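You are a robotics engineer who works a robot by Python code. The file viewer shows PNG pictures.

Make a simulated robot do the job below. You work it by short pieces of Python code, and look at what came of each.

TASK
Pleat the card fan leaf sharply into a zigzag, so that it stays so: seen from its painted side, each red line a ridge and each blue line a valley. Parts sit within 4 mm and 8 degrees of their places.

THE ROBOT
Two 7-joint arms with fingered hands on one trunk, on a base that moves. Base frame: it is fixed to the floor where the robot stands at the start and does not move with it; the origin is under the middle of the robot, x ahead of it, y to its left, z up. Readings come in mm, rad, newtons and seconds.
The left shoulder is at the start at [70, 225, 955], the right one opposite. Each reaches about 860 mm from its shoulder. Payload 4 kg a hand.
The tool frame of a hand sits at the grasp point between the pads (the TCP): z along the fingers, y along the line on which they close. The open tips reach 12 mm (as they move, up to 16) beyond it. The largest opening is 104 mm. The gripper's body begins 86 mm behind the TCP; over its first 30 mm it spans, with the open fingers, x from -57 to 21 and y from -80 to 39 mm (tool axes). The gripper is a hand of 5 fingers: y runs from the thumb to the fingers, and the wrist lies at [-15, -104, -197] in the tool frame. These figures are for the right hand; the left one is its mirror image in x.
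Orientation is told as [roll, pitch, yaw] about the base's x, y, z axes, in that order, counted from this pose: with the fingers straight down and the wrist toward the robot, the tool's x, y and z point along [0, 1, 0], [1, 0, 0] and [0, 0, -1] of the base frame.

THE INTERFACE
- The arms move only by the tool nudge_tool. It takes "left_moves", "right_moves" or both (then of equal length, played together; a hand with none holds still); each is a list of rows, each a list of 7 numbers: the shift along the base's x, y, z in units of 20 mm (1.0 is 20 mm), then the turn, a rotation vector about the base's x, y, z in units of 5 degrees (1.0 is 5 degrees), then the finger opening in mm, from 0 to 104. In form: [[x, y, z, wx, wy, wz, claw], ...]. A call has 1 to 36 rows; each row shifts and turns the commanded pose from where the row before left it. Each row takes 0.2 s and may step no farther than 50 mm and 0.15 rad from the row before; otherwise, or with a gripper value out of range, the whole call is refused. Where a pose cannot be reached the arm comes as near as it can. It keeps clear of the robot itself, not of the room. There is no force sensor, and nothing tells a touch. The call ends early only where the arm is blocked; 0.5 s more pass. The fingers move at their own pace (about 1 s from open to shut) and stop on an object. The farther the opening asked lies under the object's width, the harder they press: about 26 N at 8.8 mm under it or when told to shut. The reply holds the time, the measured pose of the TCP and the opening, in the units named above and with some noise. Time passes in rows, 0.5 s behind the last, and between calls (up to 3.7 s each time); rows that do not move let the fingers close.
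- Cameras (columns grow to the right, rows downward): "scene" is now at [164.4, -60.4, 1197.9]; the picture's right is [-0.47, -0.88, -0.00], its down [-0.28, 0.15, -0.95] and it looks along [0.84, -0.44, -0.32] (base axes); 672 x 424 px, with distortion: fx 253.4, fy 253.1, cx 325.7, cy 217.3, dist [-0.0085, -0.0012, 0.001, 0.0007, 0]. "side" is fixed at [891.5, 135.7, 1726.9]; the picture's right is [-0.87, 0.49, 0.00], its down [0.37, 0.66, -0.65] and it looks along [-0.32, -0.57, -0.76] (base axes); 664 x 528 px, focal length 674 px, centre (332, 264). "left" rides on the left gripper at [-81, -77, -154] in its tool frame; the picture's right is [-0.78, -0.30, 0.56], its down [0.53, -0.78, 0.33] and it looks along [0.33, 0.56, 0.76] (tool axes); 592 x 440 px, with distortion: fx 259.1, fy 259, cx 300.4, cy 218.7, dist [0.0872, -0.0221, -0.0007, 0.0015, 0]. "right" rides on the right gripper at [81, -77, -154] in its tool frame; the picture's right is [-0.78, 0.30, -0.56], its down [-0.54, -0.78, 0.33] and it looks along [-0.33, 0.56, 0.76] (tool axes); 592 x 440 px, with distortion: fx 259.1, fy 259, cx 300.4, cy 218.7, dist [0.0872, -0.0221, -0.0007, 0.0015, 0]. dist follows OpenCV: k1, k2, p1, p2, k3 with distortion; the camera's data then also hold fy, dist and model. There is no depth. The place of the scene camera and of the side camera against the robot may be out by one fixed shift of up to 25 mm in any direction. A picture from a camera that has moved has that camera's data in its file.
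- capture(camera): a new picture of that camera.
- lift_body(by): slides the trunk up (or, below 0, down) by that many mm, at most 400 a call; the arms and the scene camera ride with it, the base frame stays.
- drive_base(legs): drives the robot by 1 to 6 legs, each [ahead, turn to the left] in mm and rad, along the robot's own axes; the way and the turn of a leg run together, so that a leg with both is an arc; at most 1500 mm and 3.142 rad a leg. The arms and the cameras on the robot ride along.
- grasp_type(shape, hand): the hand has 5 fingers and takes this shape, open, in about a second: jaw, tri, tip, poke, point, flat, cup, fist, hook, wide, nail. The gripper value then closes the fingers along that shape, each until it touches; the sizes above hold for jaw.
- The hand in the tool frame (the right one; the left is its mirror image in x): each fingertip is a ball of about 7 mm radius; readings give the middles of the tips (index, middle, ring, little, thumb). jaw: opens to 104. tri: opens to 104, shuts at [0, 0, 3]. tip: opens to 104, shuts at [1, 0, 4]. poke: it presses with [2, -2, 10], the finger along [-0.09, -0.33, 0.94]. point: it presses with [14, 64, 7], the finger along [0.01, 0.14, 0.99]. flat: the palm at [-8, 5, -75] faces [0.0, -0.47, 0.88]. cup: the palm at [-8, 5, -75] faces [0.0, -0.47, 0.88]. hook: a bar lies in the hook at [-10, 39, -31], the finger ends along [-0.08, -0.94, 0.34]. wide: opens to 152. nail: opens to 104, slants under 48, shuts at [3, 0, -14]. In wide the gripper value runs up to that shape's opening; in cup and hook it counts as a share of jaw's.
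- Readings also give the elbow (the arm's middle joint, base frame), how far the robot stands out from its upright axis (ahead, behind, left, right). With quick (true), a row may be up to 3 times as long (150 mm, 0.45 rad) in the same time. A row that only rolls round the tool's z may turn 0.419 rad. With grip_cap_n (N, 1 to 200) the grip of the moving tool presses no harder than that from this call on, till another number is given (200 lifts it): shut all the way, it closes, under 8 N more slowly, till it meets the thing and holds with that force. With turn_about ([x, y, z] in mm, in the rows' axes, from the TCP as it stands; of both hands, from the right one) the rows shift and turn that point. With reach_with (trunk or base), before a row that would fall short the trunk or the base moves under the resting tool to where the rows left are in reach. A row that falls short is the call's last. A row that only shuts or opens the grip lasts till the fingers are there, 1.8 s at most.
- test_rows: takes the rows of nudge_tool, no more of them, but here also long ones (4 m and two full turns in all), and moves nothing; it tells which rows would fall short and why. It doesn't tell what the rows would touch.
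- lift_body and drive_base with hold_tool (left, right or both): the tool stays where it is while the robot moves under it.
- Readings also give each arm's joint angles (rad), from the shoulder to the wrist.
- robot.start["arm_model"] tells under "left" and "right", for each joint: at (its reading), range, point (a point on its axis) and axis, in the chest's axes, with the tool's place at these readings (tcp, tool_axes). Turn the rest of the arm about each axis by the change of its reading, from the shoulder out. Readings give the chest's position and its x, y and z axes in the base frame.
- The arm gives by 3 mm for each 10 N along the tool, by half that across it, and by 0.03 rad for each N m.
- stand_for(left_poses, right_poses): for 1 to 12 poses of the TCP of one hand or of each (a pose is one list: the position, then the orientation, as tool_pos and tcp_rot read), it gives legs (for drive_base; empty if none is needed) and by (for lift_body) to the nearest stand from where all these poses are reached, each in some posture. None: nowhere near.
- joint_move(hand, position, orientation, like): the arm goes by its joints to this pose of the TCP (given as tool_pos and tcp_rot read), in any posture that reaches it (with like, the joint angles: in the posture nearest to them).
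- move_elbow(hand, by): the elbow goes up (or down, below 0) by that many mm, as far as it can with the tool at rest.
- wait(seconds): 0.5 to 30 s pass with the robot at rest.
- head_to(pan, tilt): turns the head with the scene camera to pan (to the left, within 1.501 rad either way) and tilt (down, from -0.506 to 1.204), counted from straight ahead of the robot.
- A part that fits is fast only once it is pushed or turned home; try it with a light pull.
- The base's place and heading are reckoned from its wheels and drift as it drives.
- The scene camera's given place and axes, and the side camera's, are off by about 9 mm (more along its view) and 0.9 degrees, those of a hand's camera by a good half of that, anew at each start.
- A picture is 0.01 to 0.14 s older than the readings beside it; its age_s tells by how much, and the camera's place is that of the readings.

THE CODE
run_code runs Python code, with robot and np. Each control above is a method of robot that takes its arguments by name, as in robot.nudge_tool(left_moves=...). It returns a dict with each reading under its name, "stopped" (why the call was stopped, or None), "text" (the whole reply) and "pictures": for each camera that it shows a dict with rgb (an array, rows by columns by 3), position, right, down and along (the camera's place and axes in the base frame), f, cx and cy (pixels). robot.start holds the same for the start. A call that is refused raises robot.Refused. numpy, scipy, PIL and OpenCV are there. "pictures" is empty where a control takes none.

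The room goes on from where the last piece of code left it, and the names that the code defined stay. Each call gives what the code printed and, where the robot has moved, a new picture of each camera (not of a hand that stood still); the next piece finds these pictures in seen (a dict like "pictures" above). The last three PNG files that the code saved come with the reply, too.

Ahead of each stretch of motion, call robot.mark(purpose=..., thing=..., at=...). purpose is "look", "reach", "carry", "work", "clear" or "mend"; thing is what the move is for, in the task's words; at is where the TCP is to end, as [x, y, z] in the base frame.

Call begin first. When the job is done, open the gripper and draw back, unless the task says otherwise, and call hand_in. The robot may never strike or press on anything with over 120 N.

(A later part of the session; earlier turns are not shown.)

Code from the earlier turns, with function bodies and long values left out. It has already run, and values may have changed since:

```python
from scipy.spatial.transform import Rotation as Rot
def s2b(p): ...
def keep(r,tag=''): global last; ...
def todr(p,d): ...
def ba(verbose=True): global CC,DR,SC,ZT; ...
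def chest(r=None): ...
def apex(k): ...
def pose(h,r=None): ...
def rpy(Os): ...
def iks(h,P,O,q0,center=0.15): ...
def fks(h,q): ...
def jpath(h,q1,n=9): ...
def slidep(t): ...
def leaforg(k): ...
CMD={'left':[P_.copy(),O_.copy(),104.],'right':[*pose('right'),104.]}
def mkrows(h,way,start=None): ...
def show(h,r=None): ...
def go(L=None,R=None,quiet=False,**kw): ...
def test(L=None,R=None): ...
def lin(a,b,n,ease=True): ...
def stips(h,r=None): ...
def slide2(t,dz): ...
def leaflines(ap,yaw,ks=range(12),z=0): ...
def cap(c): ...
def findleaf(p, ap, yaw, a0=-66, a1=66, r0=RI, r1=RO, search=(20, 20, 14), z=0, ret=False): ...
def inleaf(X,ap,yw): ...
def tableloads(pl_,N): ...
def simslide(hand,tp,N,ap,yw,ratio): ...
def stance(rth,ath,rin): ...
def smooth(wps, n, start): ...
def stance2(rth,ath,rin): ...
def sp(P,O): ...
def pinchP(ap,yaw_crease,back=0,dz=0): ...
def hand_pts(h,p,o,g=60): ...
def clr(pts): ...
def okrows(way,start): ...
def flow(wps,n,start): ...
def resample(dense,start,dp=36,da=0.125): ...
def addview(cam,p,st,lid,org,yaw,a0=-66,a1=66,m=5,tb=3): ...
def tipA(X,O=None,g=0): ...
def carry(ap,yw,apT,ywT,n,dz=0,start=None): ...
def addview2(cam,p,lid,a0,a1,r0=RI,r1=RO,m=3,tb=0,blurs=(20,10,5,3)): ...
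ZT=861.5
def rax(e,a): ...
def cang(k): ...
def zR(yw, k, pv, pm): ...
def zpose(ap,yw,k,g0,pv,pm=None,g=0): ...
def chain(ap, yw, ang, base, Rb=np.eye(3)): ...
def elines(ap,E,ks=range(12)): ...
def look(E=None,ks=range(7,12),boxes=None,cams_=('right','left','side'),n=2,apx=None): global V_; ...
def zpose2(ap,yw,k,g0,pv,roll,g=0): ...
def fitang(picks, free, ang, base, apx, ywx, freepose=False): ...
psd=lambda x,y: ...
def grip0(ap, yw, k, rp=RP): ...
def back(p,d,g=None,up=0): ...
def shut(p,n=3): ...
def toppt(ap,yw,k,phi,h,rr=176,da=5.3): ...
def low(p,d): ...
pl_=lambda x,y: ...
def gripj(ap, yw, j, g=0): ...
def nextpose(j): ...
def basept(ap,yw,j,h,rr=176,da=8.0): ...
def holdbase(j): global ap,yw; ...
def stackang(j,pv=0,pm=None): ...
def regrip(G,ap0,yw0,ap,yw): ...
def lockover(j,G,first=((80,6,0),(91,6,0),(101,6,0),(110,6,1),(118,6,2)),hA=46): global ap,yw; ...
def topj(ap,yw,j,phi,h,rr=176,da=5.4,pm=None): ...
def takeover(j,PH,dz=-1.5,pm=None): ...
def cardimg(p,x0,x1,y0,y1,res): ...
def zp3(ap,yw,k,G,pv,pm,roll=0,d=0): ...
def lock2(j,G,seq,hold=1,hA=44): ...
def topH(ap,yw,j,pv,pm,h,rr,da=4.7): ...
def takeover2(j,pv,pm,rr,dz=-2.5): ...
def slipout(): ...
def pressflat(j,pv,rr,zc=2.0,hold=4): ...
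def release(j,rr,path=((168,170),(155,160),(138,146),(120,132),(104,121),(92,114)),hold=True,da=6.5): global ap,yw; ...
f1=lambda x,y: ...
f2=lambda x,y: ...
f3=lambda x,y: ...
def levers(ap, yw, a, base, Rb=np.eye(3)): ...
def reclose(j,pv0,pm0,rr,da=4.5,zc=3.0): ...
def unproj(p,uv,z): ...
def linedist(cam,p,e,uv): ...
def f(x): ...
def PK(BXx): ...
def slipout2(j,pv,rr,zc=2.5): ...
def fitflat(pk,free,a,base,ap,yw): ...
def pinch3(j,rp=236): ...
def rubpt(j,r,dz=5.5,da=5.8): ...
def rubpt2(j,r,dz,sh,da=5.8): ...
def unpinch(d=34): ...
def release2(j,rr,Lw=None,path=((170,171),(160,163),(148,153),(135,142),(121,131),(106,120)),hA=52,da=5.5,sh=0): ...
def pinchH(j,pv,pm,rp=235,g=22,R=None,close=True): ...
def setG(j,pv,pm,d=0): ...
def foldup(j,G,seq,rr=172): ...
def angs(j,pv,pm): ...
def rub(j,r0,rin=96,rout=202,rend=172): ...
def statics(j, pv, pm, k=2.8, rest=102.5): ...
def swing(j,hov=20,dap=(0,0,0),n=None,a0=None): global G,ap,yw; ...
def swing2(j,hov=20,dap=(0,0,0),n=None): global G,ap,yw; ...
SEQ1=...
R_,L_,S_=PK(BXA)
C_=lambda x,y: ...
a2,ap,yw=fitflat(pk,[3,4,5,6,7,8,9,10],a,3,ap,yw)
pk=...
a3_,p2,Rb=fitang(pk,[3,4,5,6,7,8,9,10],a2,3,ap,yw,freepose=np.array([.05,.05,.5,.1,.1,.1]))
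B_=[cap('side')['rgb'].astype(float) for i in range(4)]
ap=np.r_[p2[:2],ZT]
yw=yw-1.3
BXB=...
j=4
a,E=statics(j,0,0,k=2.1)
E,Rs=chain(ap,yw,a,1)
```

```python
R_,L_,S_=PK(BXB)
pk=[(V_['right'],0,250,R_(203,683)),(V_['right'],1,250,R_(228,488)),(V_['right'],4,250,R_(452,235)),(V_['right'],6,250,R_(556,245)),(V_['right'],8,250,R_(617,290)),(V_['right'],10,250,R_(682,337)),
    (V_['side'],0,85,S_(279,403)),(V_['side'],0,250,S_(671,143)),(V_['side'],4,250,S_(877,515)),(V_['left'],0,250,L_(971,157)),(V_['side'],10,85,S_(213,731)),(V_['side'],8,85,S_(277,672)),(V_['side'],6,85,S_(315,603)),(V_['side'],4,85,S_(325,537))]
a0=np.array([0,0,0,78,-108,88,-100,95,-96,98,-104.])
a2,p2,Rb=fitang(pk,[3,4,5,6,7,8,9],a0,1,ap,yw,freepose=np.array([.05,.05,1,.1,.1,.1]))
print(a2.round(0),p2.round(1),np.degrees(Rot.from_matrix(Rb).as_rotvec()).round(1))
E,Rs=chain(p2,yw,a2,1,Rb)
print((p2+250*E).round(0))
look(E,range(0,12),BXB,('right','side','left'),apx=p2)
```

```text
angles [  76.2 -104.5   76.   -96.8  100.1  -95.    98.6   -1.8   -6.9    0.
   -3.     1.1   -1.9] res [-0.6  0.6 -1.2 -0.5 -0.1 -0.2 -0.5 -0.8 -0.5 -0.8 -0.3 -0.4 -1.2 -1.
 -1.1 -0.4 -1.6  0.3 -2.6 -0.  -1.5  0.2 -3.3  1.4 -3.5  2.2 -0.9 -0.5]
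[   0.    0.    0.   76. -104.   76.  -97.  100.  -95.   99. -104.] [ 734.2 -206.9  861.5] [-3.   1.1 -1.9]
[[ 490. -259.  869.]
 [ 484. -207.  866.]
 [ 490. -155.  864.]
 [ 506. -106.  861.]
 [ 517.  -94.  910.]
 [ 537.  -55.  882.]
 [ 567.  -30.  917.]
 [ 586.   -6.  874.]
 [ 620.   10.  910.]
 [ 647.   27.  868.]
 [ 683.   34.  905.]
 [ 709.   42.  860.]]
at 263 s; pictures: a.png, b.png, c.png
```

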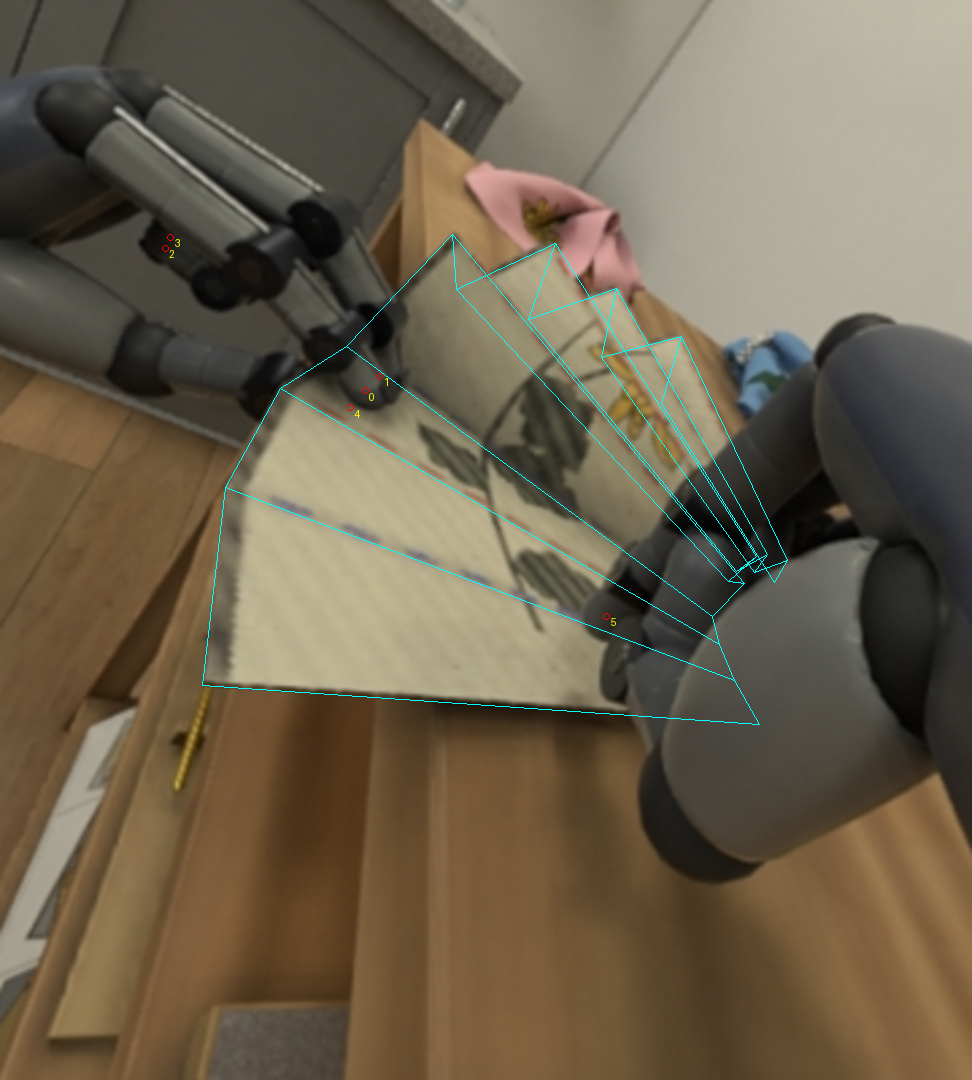

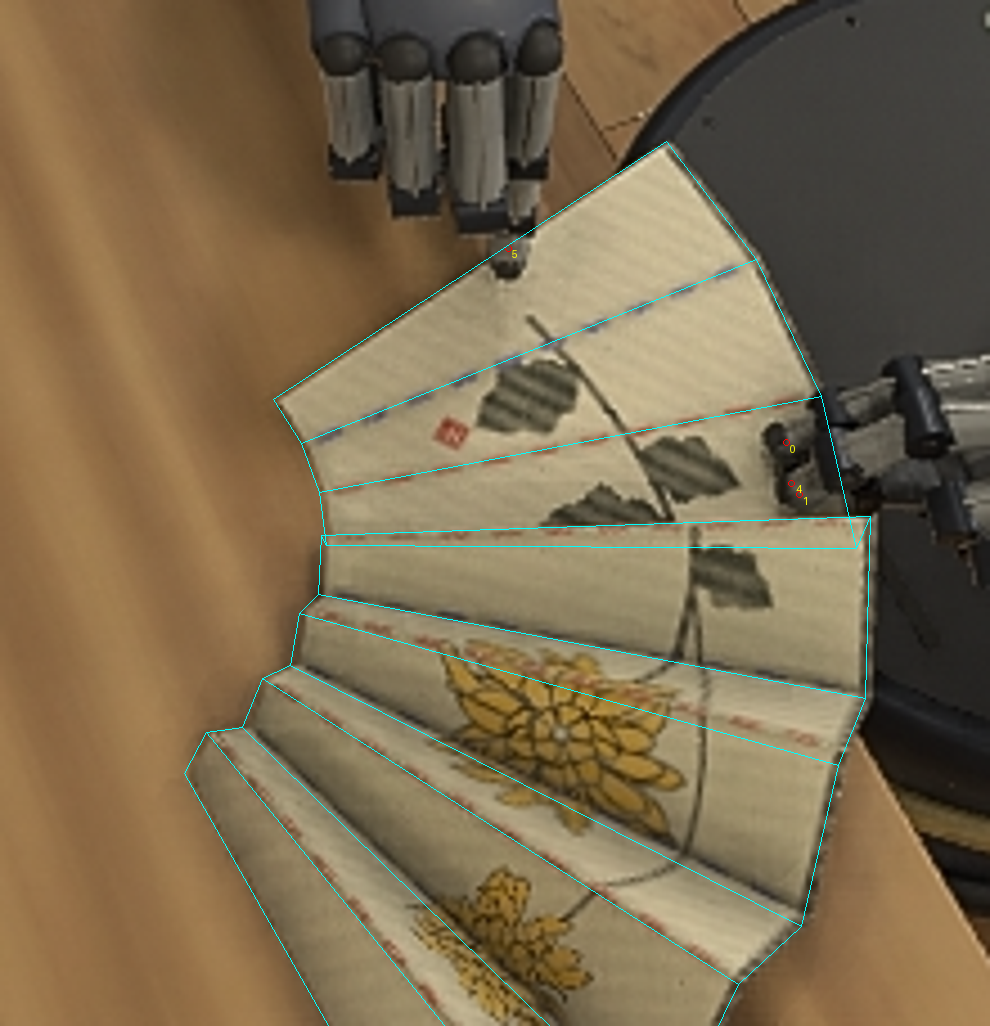

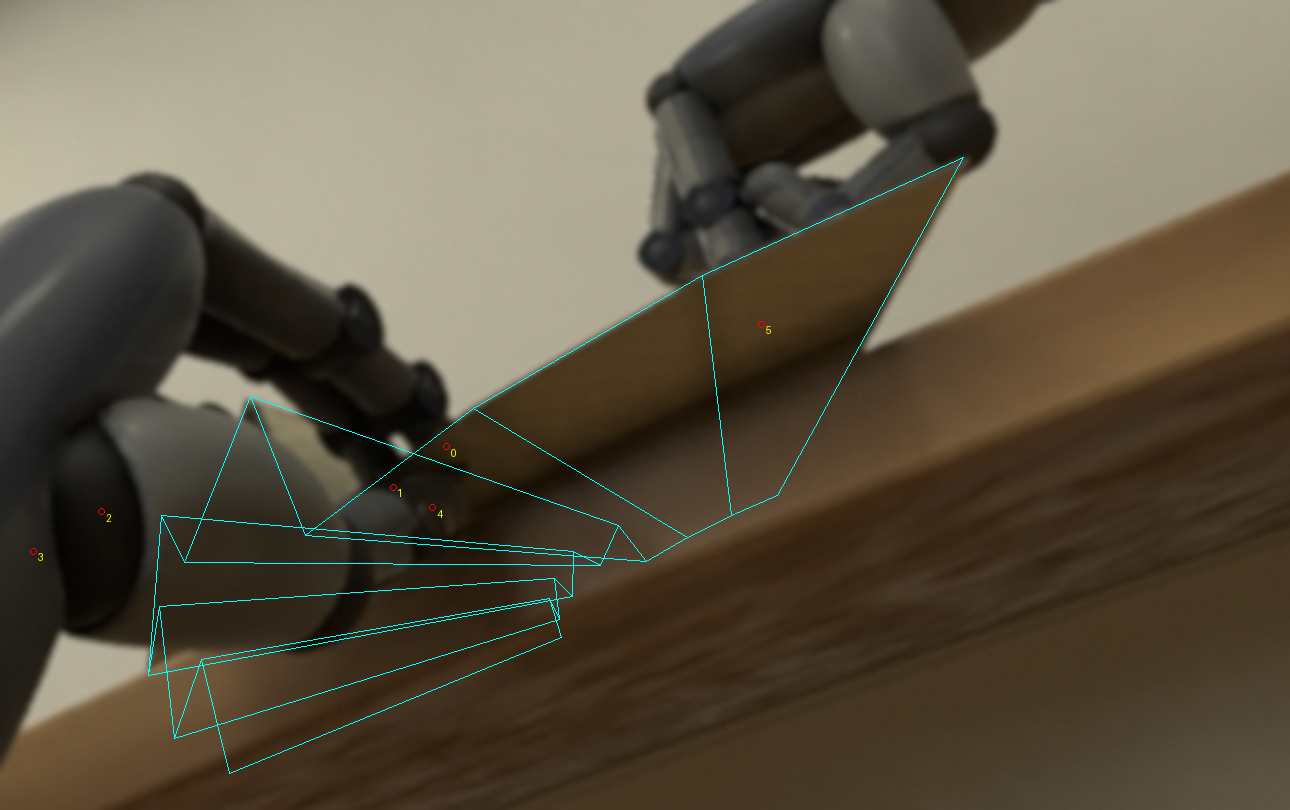

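```python
ap=np.array([734.2,-206.0,ZT]);yw=-233.5
G=setG(j,0,0,0)
print(inleaf(stips('left'),ap,yw).round(1))
Lw=[zp3(ap,yw,1,G,*a) for a in SEQ1];print(np.array([w[0] for w in Lw]).round(0))
foldup(j,G,SEQ1)
a,E=statics(j,109,109,k=2.1);print(a.round(0))
E,Rs=chain(ap,yw,a,1)
look(E,range(0,12),BXB,('right','side','left'))
print(inleaf(stips('right'),ap,yw)[0].round(1),last['left_grip_width'])
```

```text
G [[237.1  36.1  -0.5]] [[238.   36.1  -0.5]] [ 0.   2.8 -0. ]
[[232.7  37.8   6.5]
 [233.3  33.6   4.9]
 [304.2  31.8  -5.2]
 [309.9  29.7  -6.9]
 [234.2  35.9  -5.5]]
[[ 508. -135.  867.]
 [ 508. -137.  874.]
 [ 507. -139.  881.]
 [ 507. -144.  889.]
 [ 506. -150.  895.]
 [ 506. -158.  901.]
 [ 505. -167.  905.]
 [ 504. -176.  907.]
 [ 503. -184.  908.]
 [ 502. -193.  906.]
 [ 502. -200.  905.]]
left P [ 500.5 -199.6  905.8] lag [-1.2 -0.1  1.3] rot [-0.1  0.   0.2] w 0.0 q [0.141, 1.038, -1.183, 2.384, 1.567, 1.429, -1.299]
   tips [[-9.4, 5.2, 3.5], [7.5, 5.9, 3.3], [24.8, -4.6, -65.7], [37.1, -6.3, -69.8], [0.8, -6.2, 2.3]]
right P [ 564.6 -233.3  868.5] lag [-0.6  0.7  3. ] rot [ 0.3 -0.1 -0.1] w 0.0 q [1.306, 0.354, -1.59, 1.756, 0.988, -0.297, 0.337]
   tips [[2.7, 1.4, 2.5], [-8.9, -4.0, -46.4], [-24.0, -7.1, -54.7], [-37.3, -8.5, -61.3], [5.8, -3.3, -41.0]]
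["left joints allow a turn about the tool's z of: [1.047, -1.745]", "right joints allow a turn about the tool's z of: [1.745, 0.0]"]
[   0.  109. -109.   81. -121.   90. -108.   99. -103.  103. -102.]
[173.3  61.5   5.7] 0.0
at 267 s; pictures: scene, right, left, side, a.png, b.png, c.png
```

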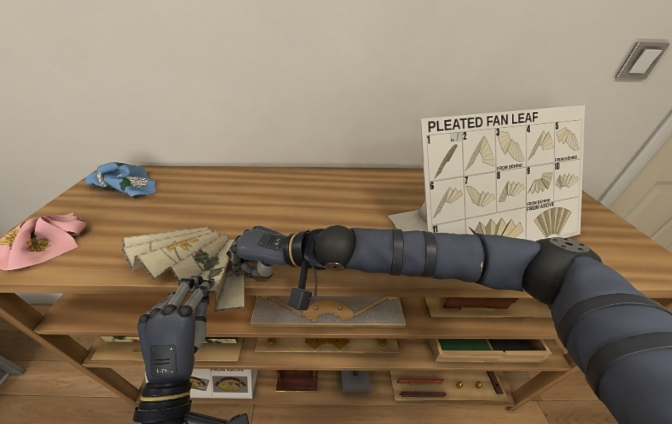

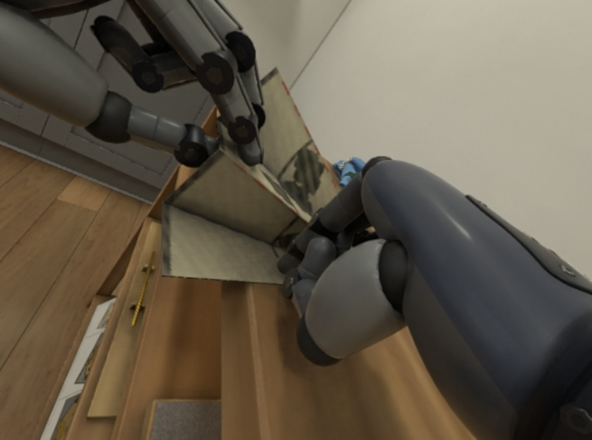

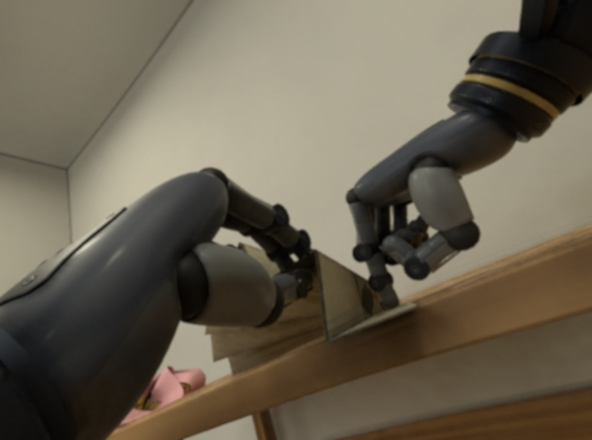

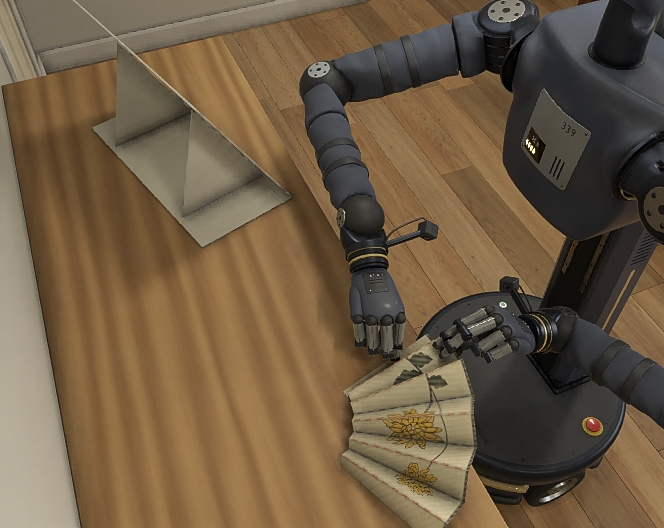

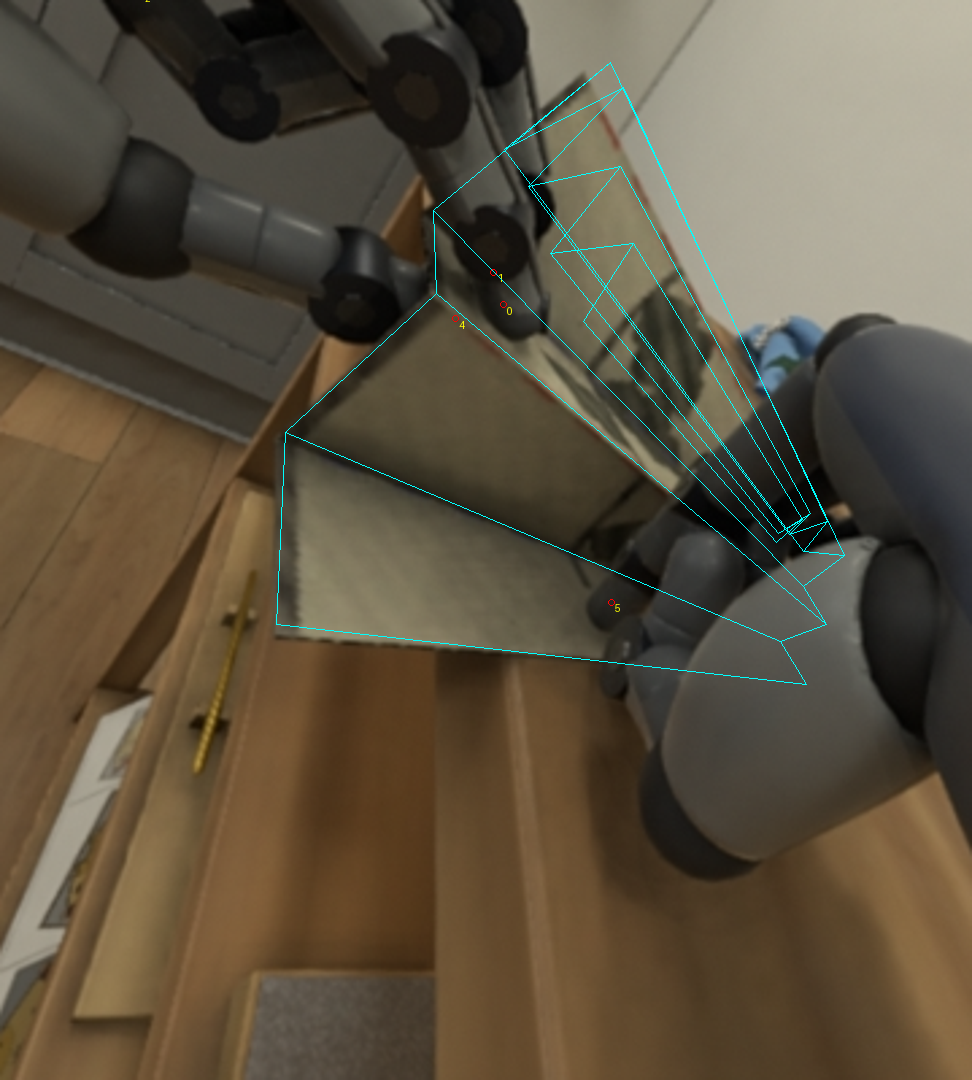

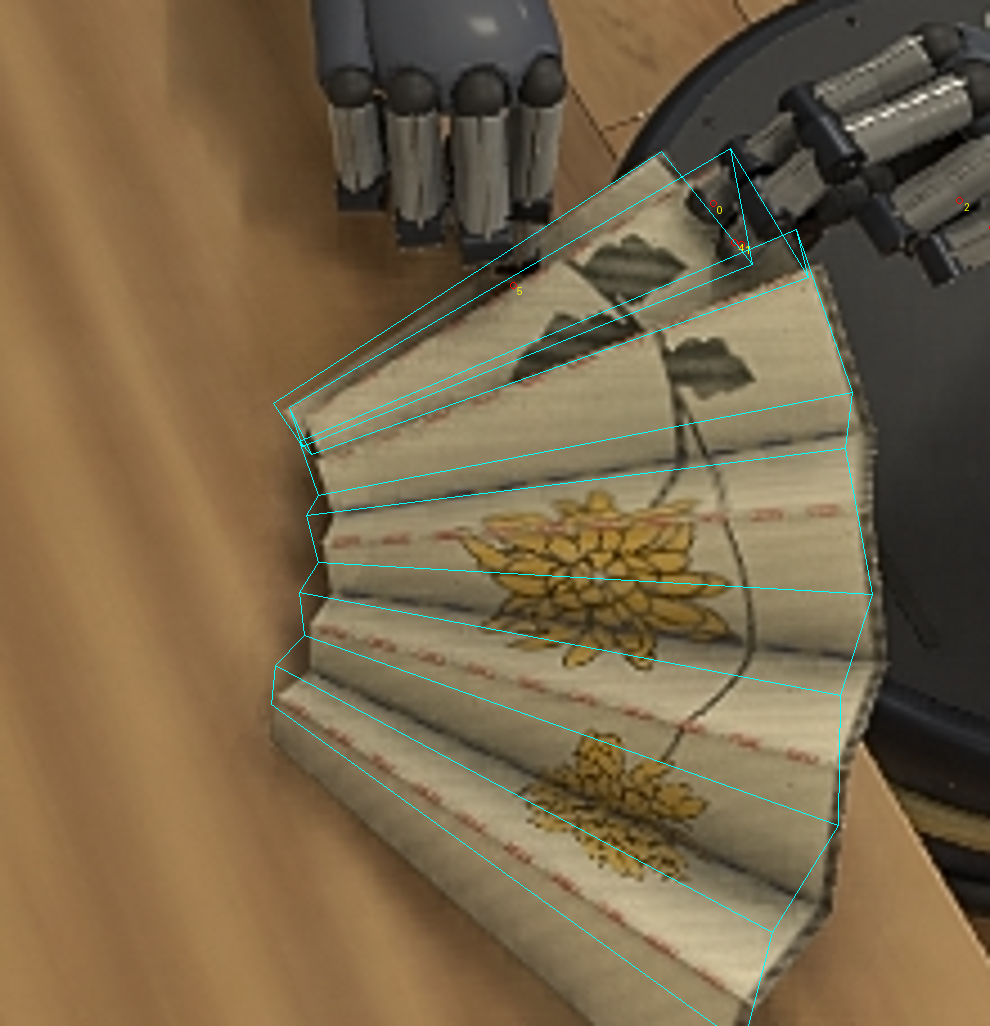

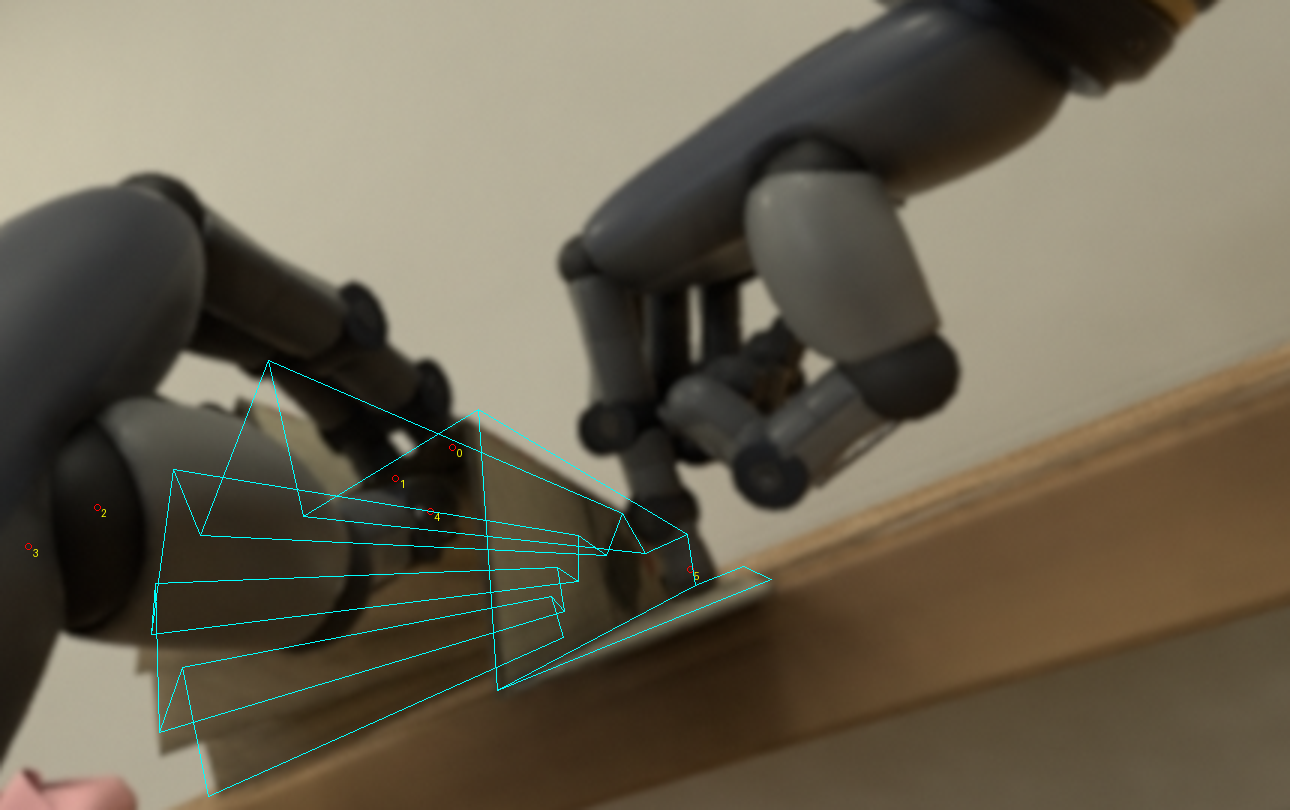

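```python
pk=[(V_['right'],0,250,R_(273,638)),(V_['right'],1,250,R_(277,432)),(V_['right'],4,250,R_(585,72)),(V_['left'],1,250,L_(500,690)),(V_['left'],2,250,L_(462,414)),(V_['left'],0,250,L_(772,590)),
    (V_['side'],0,85,S_(283,410)),(V_['side'],0,250,S_(657,153)),(V_['side'],4,250,S_(822,265)),(V_['side'],5,250,S_(872,428)),(V_['side'],6,250,S_(873,505)),(V_['side'],7,250,S_(886,664)),(V_['side'],8,250,S_(848,768)),(V_['side'],9,250,S_(832,905)),(V_['side'],10,250,S_(757,1005)),(V_['side'],10,85,S_(278,697)),(V_['side'],11,85,S_(271,741)),(V_['side'],8,85,S_(315,628)),(V_['side'],6,85,S_(327,545))]
a0=np.array([0,109,-109,78,-108,80,-100,95,-96,98,-104.])
a2,ap2,yw2=fitflat(pk,[1,2,3,4,5,6,7,8,9,10],a0,1,ap,yw)
print(a2.round(0),ap2.round(1),round(yw2,1))
E,Rs=chain(ap2,yw2,a2,1);print((ap2+250*E).round(0)); print(levers(ap2,yw2,a2,1))
print(inleaf(stips('left'),ap2,yw2).round(1),inleaf(stips('right'),ap2,yw2)[0].round(1))
```

```text
angles [ 1.041e+02 -1.074e+02  7.420e+01 -1.144e+02  8.720e+01 -9.450e+01
  9.140e+01 -9.770e+01  1.003e+02 -9.940e+01 -1.300e+00  6.200e+00
 -2.000e-01  5.000e-01 -1.000e-01  1.600e+00] res [ 0.5 -2.4 -0.   0.6 -0.9 -2.5 -0.5  1.3  0.   0.1  2.  -1.9 -0.5  0.7
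  0.6 -0.1 -0.4  0.2 -0.2 -0.1 -0.4  0.  -0.1  0.2  0.2 -0.1  0.2  0.4
  0.7  0.2  0.   0.1 -0.4 -0.5 -1.3 -0.5 -1.1 -0.3]
[   0.  104. -107.   74. -114.   87.  -95.   91.  -98.  100.  -99.] [ 732.9 -199.8  861.5] -231.9
[[ 490. -261.  862.]
 [ 483. -209.  862.]
 [ 489. -221.  912.]
 [ 489. -169.  908.]
 [ 506. -152.  955.]
 [ 504. -116.  917.]
 [ 530.  -81.  947.]
 [ 534.  -54.  903.]
 [ 569.  -23.  928.]
 [ 577.   -5.  880.]
 [ 617.   17.  905.]
 [ 630.   28.  856.]]
{1: -22.350513948709033, 2: -23.58436731159682, 3: -17.255250988724637, 4: -14.134540966767803, 5: -11.14651059825024, 6: -6.921364682241052, 7: -5.179345088531996, 8: -2.205225394713243, 9: -1.4502344304478816, 10: -0.1594093088800241}
[[227.8  54.2  49.1]
 [228.4  49.9  49.1]
 [299.4  47.5  51.8]
 [305.3  45.3  50.4]
 [231.4  51.7  37.7]] [172.9  62.    5.7]
at 267 s; pictures: none, as the robot has not moved
```

```python
ap=np.array([733.2,-200.8,ZT]);yw=-232.2
for pv,pm in((104,107),(106,109),(108,111),(110,113)):
    G=setG(j,pv,pm,2.5)
```

```text
G [[236.  37.  -1.]] [[238.   36.1  -0.5]] [-0.1  2.5  1.2]
G [[236.   36.6  -0.4]] [[238.   36.1  -0.5]] [0.  2.1 1.2]
G [[2.36e+02 3.62e+01 2.00e-01]] [[238.   36.1  -0.5]] [0.2 1.7 1.2]
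G [[236.   35.8   0.8]] [[238.   36.1  -0.5]] [0.3 1.3 1.3]
at 267 s; pictures: none, as the robot has not moved
```

```python
G=setG(j,107,110,2.5)
robot.mark(purpose="work",thing="pleat 5 of the fan leaf",at=s2b(zp3(ap,yw,1,G,140,137,0,0.5)[0]).round(0).tolist())
lock2(j,G,((114,116,0,3),(121,122,0,3),(128,127,0,2.3),(134,132,0,1.4),(140,137,0,0.5)))
a=a2.copy();a[1]=137;a[2]=-135;a[3]=76
E,Rs=chain(ap,yw,a,1)
look(E,range(0,12),BXB,('right','side','left'))
print(inleaf(stips('right'),ap,yw)[0].round(1),last['left_grip_width'])
```

```text
G [[ 2.36e+02  3.64e+01 -1.00e-01]] [[238.   36.1  -0.5]] [0.1 1.9 1.2]
left P [ 499.7 -222.8  895. ] lag [-0.9  0.1  1.3] rot [-0.  -0.3 -0.2] w 0.0 q [0.143, 0.899, -1.213, 2.297, 1.457, 1.438, -1.468]
   tips [[-10.2, 8.5, 4.3], [8.2, 5.9, 1.8], [24.8, -4.6, -65.7], [37.1, -6.3, -69.8], [-1.8, -4.7, 3.1]]
right P [ 566.1 -249.3  909.9] lag [-1.2  0.5  0.4] rot [ 0.2  0.  -0.1] w 0.0 q [1.435, 0.405, -1.616, 1.815, 1.093, -0.3, 0.356]
   tips [[1.8, -0.4, 3.3], [-8.9, -4.0, -46.4], [-24.0, -7.1, -54.7], [-37.3, -8.5, -61.3], [5.8, -3.3, -41.0]]
["left joints allow a turn about the tool's z of: [1.047, -2.443]", "right joints allow a turn about the tool's z of: [2.793, 0.0]"]
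[174.8  67.7  45.4] 0.0
at 268 s; pictures: scene, right, left, side, a.png, b.png, c.png
```

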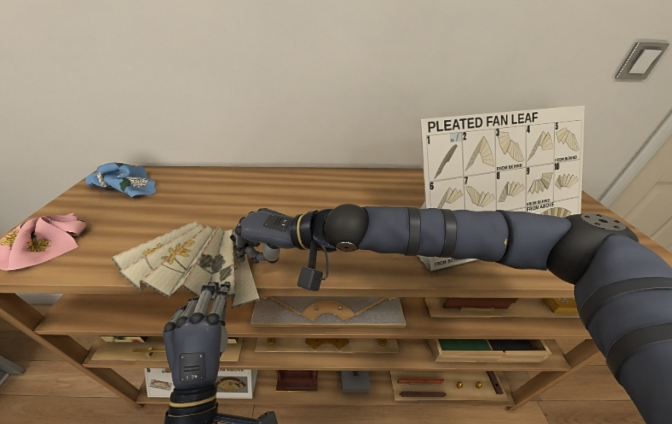

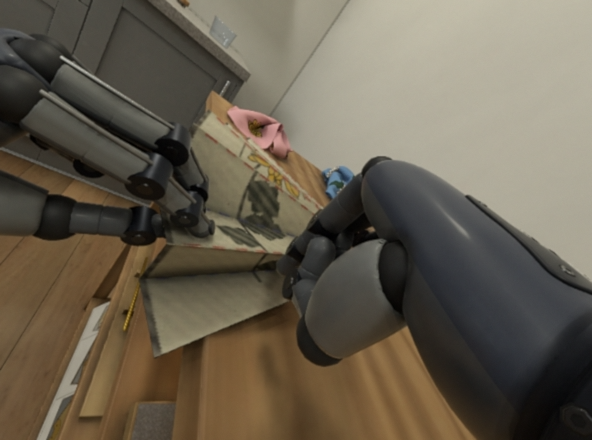

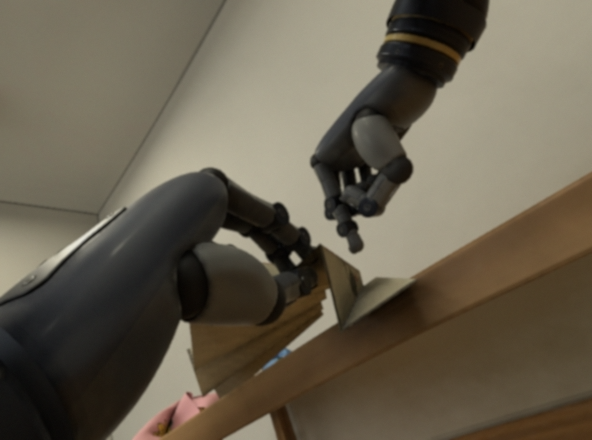

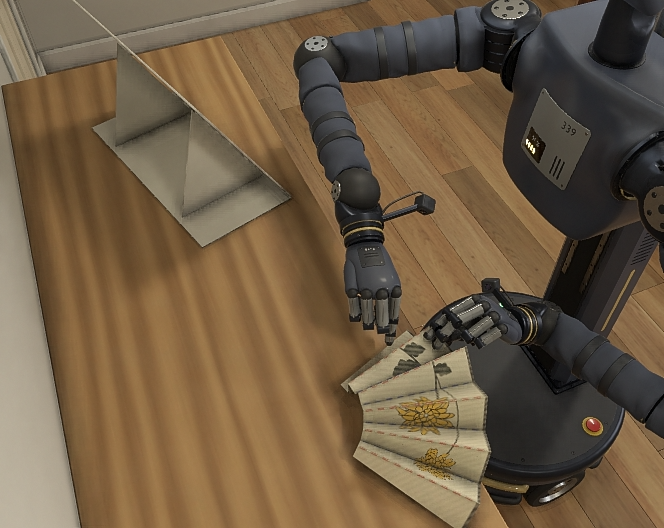

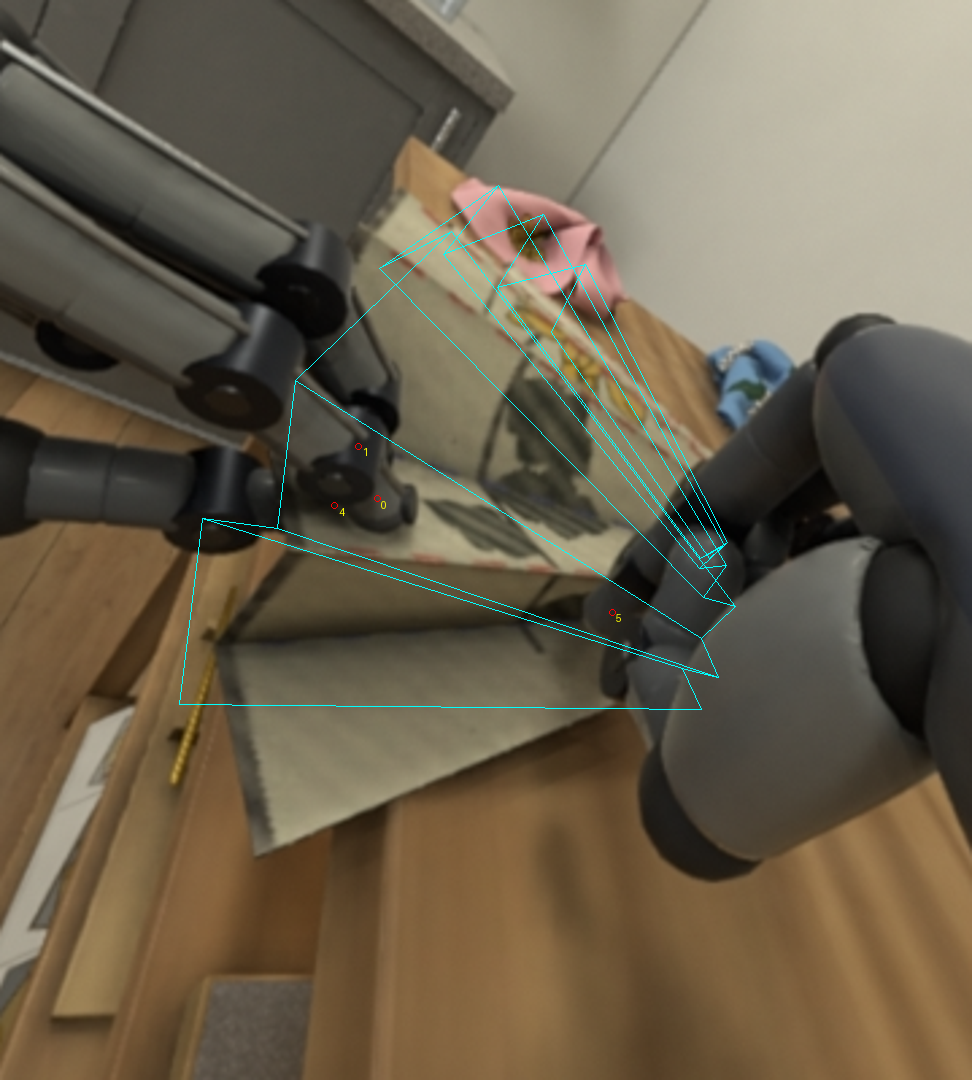

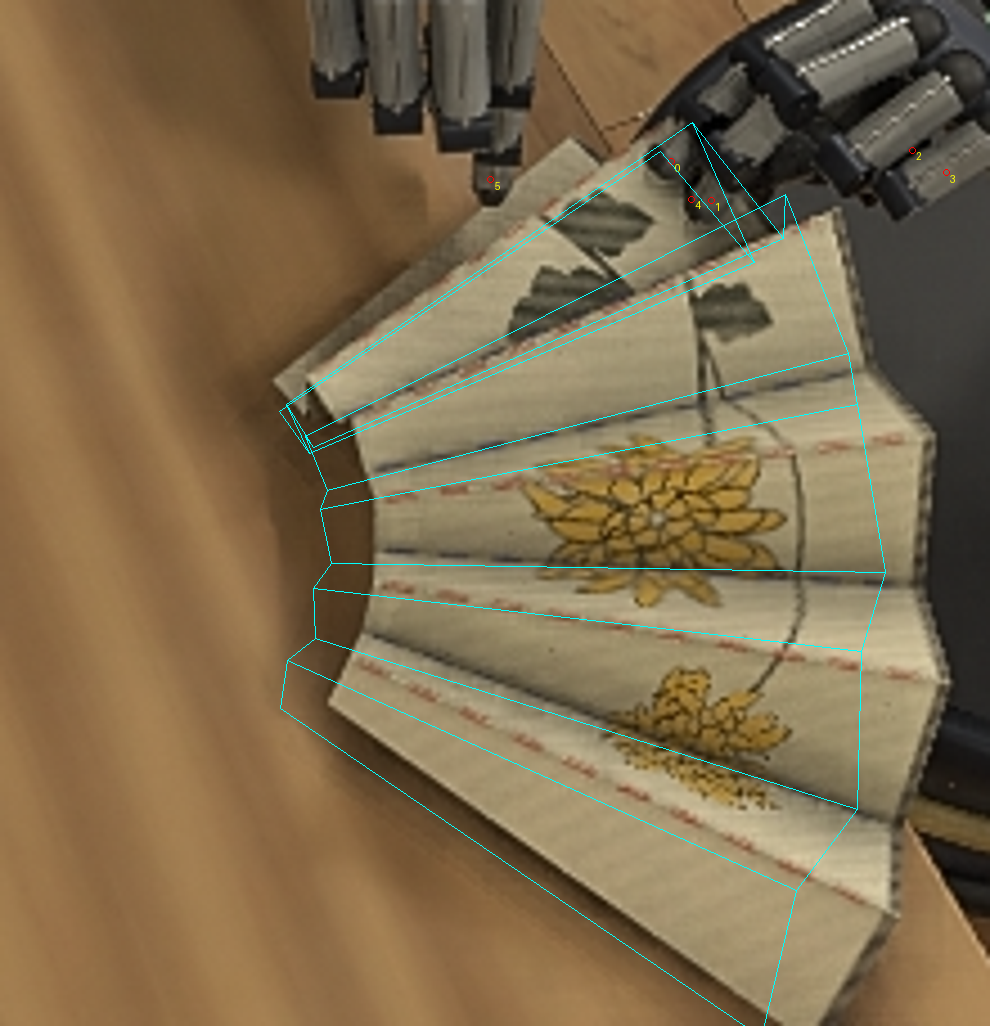

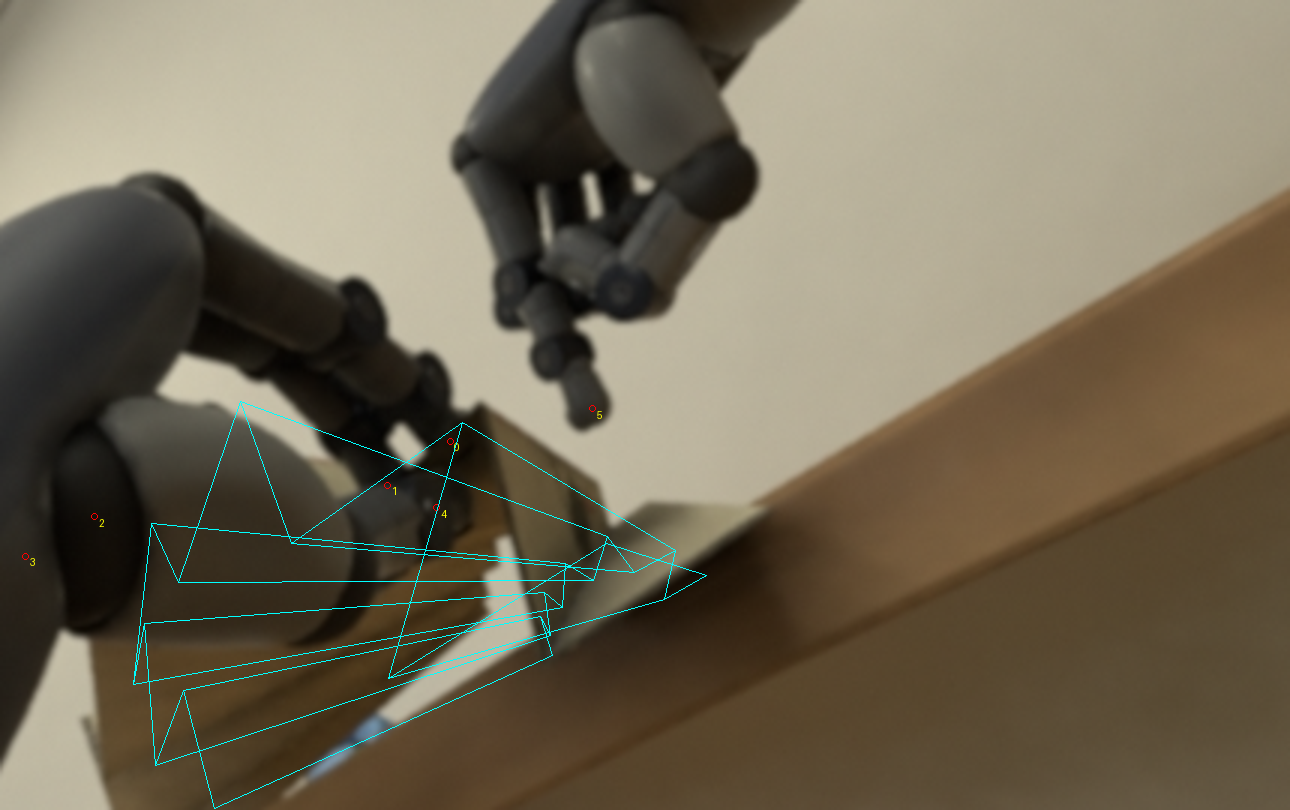

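```python
Rr,Lf,Sd=V_['right'],V_['left'],V_['side']
pk=[(Rr,0,250,R_(256,856)),(Rr,1,250,R_(216,645)),(Rr,2,250,R_(292,550)),(Rr,4,250,R_(358,228)),(Rr,6,250,R_(403,190)),
 (Lf,2,250,L_(478,402)),(Lf,1,250,L_(553,655)),(Lf,0,250,L_(768,510)),(Lf,0,85,L_(650,502)),(Lf,2,85,L_(598,482)),
 (Sd,0,85,S_(273,381)),(Sd,0,250,S_(572,137)),(Sd,2,85,S_(307,377)),(Sd,4,85,S_(352,424)),(Sd,4,250,S_(835,210)),(Sd,5,85,S_(375,470)),(Sd,5,250,S_(870,368)),(Sd,6,85,S_(373,503)),(Sd,6,250,S_(935,433)),(Sd,7,85,S_(377,550)),(Sd,7,250,S_(927,585)),(Sd,8,85,S_(372,583)),(Sd,8,250,S_(949,683)),(Sd,9,85,S_(362,632)),(Sd,9,250,S_(905,830)),(Sd,10,85,S_(352,659)),(Sd,10,250,S_(898,915)),(Sd,11,85,S_(329,702))]
a0=np.array([0,100,-100,78,-108,80,-100,95,-96,98,-104.])
a2,p2,Rb=fitang(pk,list(range(1,11)),a0,1,ap,yw,freepose=np.array([.01]*6))
print(a2.round(0),p2.round(1),np.degrees(Rot.from_matrix(Rb).as_rotvec()).round(1))
E,Rs=chain(p2,yw,a2,1,Rb);print(np.c_[(p2+250*E).round(0),(p2+85*E).round(0)])
print(stips('left').round(1))
for k_ in(1,2,3): print(k_,Rs[k_][:,2].round(2))
look(E,range(0,12),BXB,('right','side','left'),apx=p2)
```

```text
angles [ 113.2 -120.6   75.5 -108.    82.3  -97.1   92.3  -94.4  100.2 -104.2
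   -1.9   21.2   52.3   -2.4  -15.3   10.6] res [ 1.1  0.1 -0.5 -0.4 -0.3 -1.2 -0.7 -0.5 -1.3 -2.5  2.1 -0.2 -2.8  5.
  1.9 -0.5 -1.   0.3 -0.1  0.5 -0.7  0.3 -0.  -1.1 -0.7  0.3 -0.7 -0.9
 -0.2 -0.3 -2.6  1.4  0.6  0.2  0.2 -0.7 -0.7 -0.  -0.8  0.6 -1.4  0.6
  0.1  0.1  0.1 -0.3 -0.4  0.4 -1.  -0.2 -0.6 -0.3  0.4  0.2 -0.1 -0.1]
[   0.  113. -121.   75. -108.   82.  -97.   92.  -94.  100. -104.] [ 731.3 -179.6  913.8] [ -2.4 -15.3  10.6]
[[ 512. -284.  855.  657. -215.  894.]
 [ 496. -234.  850.  651. -198.  892.]
 [ 493. -252.  899.  650. -204.  909.]
 [ 484. -202.  888.  647. -187.  905.]
 [ 482. -179.  935.  647. -179.  921.]
 [ 485. -142.  898.  647. -167.  909.]
 [ 494. -102.  931.  651. -153.  920.]
 [ 505.  -77.  886.  654. -145.  904.]
 [ 525.  -38.  915.  661. -132.  914.]
 [ 544.  -20.  870.  668. -125.  899.]
 [ 569.   10.  904.  676. -115.  911.]
 [ 592.   20.  858.  684. -112.  895.]]
[[ 506.2 -232.9  902.1]
 [ 501.4 -214.8  901.2]
 [ 431.7 -205.7  901. ]
 [ 426.1 -193.9  900.8]
 [ 502.2 -224.   889.8]]
1 [-0.27  0.02  0.96]
2 [ 0.29 -0.9  -0.31]
3 [-0.12  0.19  0.97]
at 268 s; pictures: a.png, b.png, c.png
```

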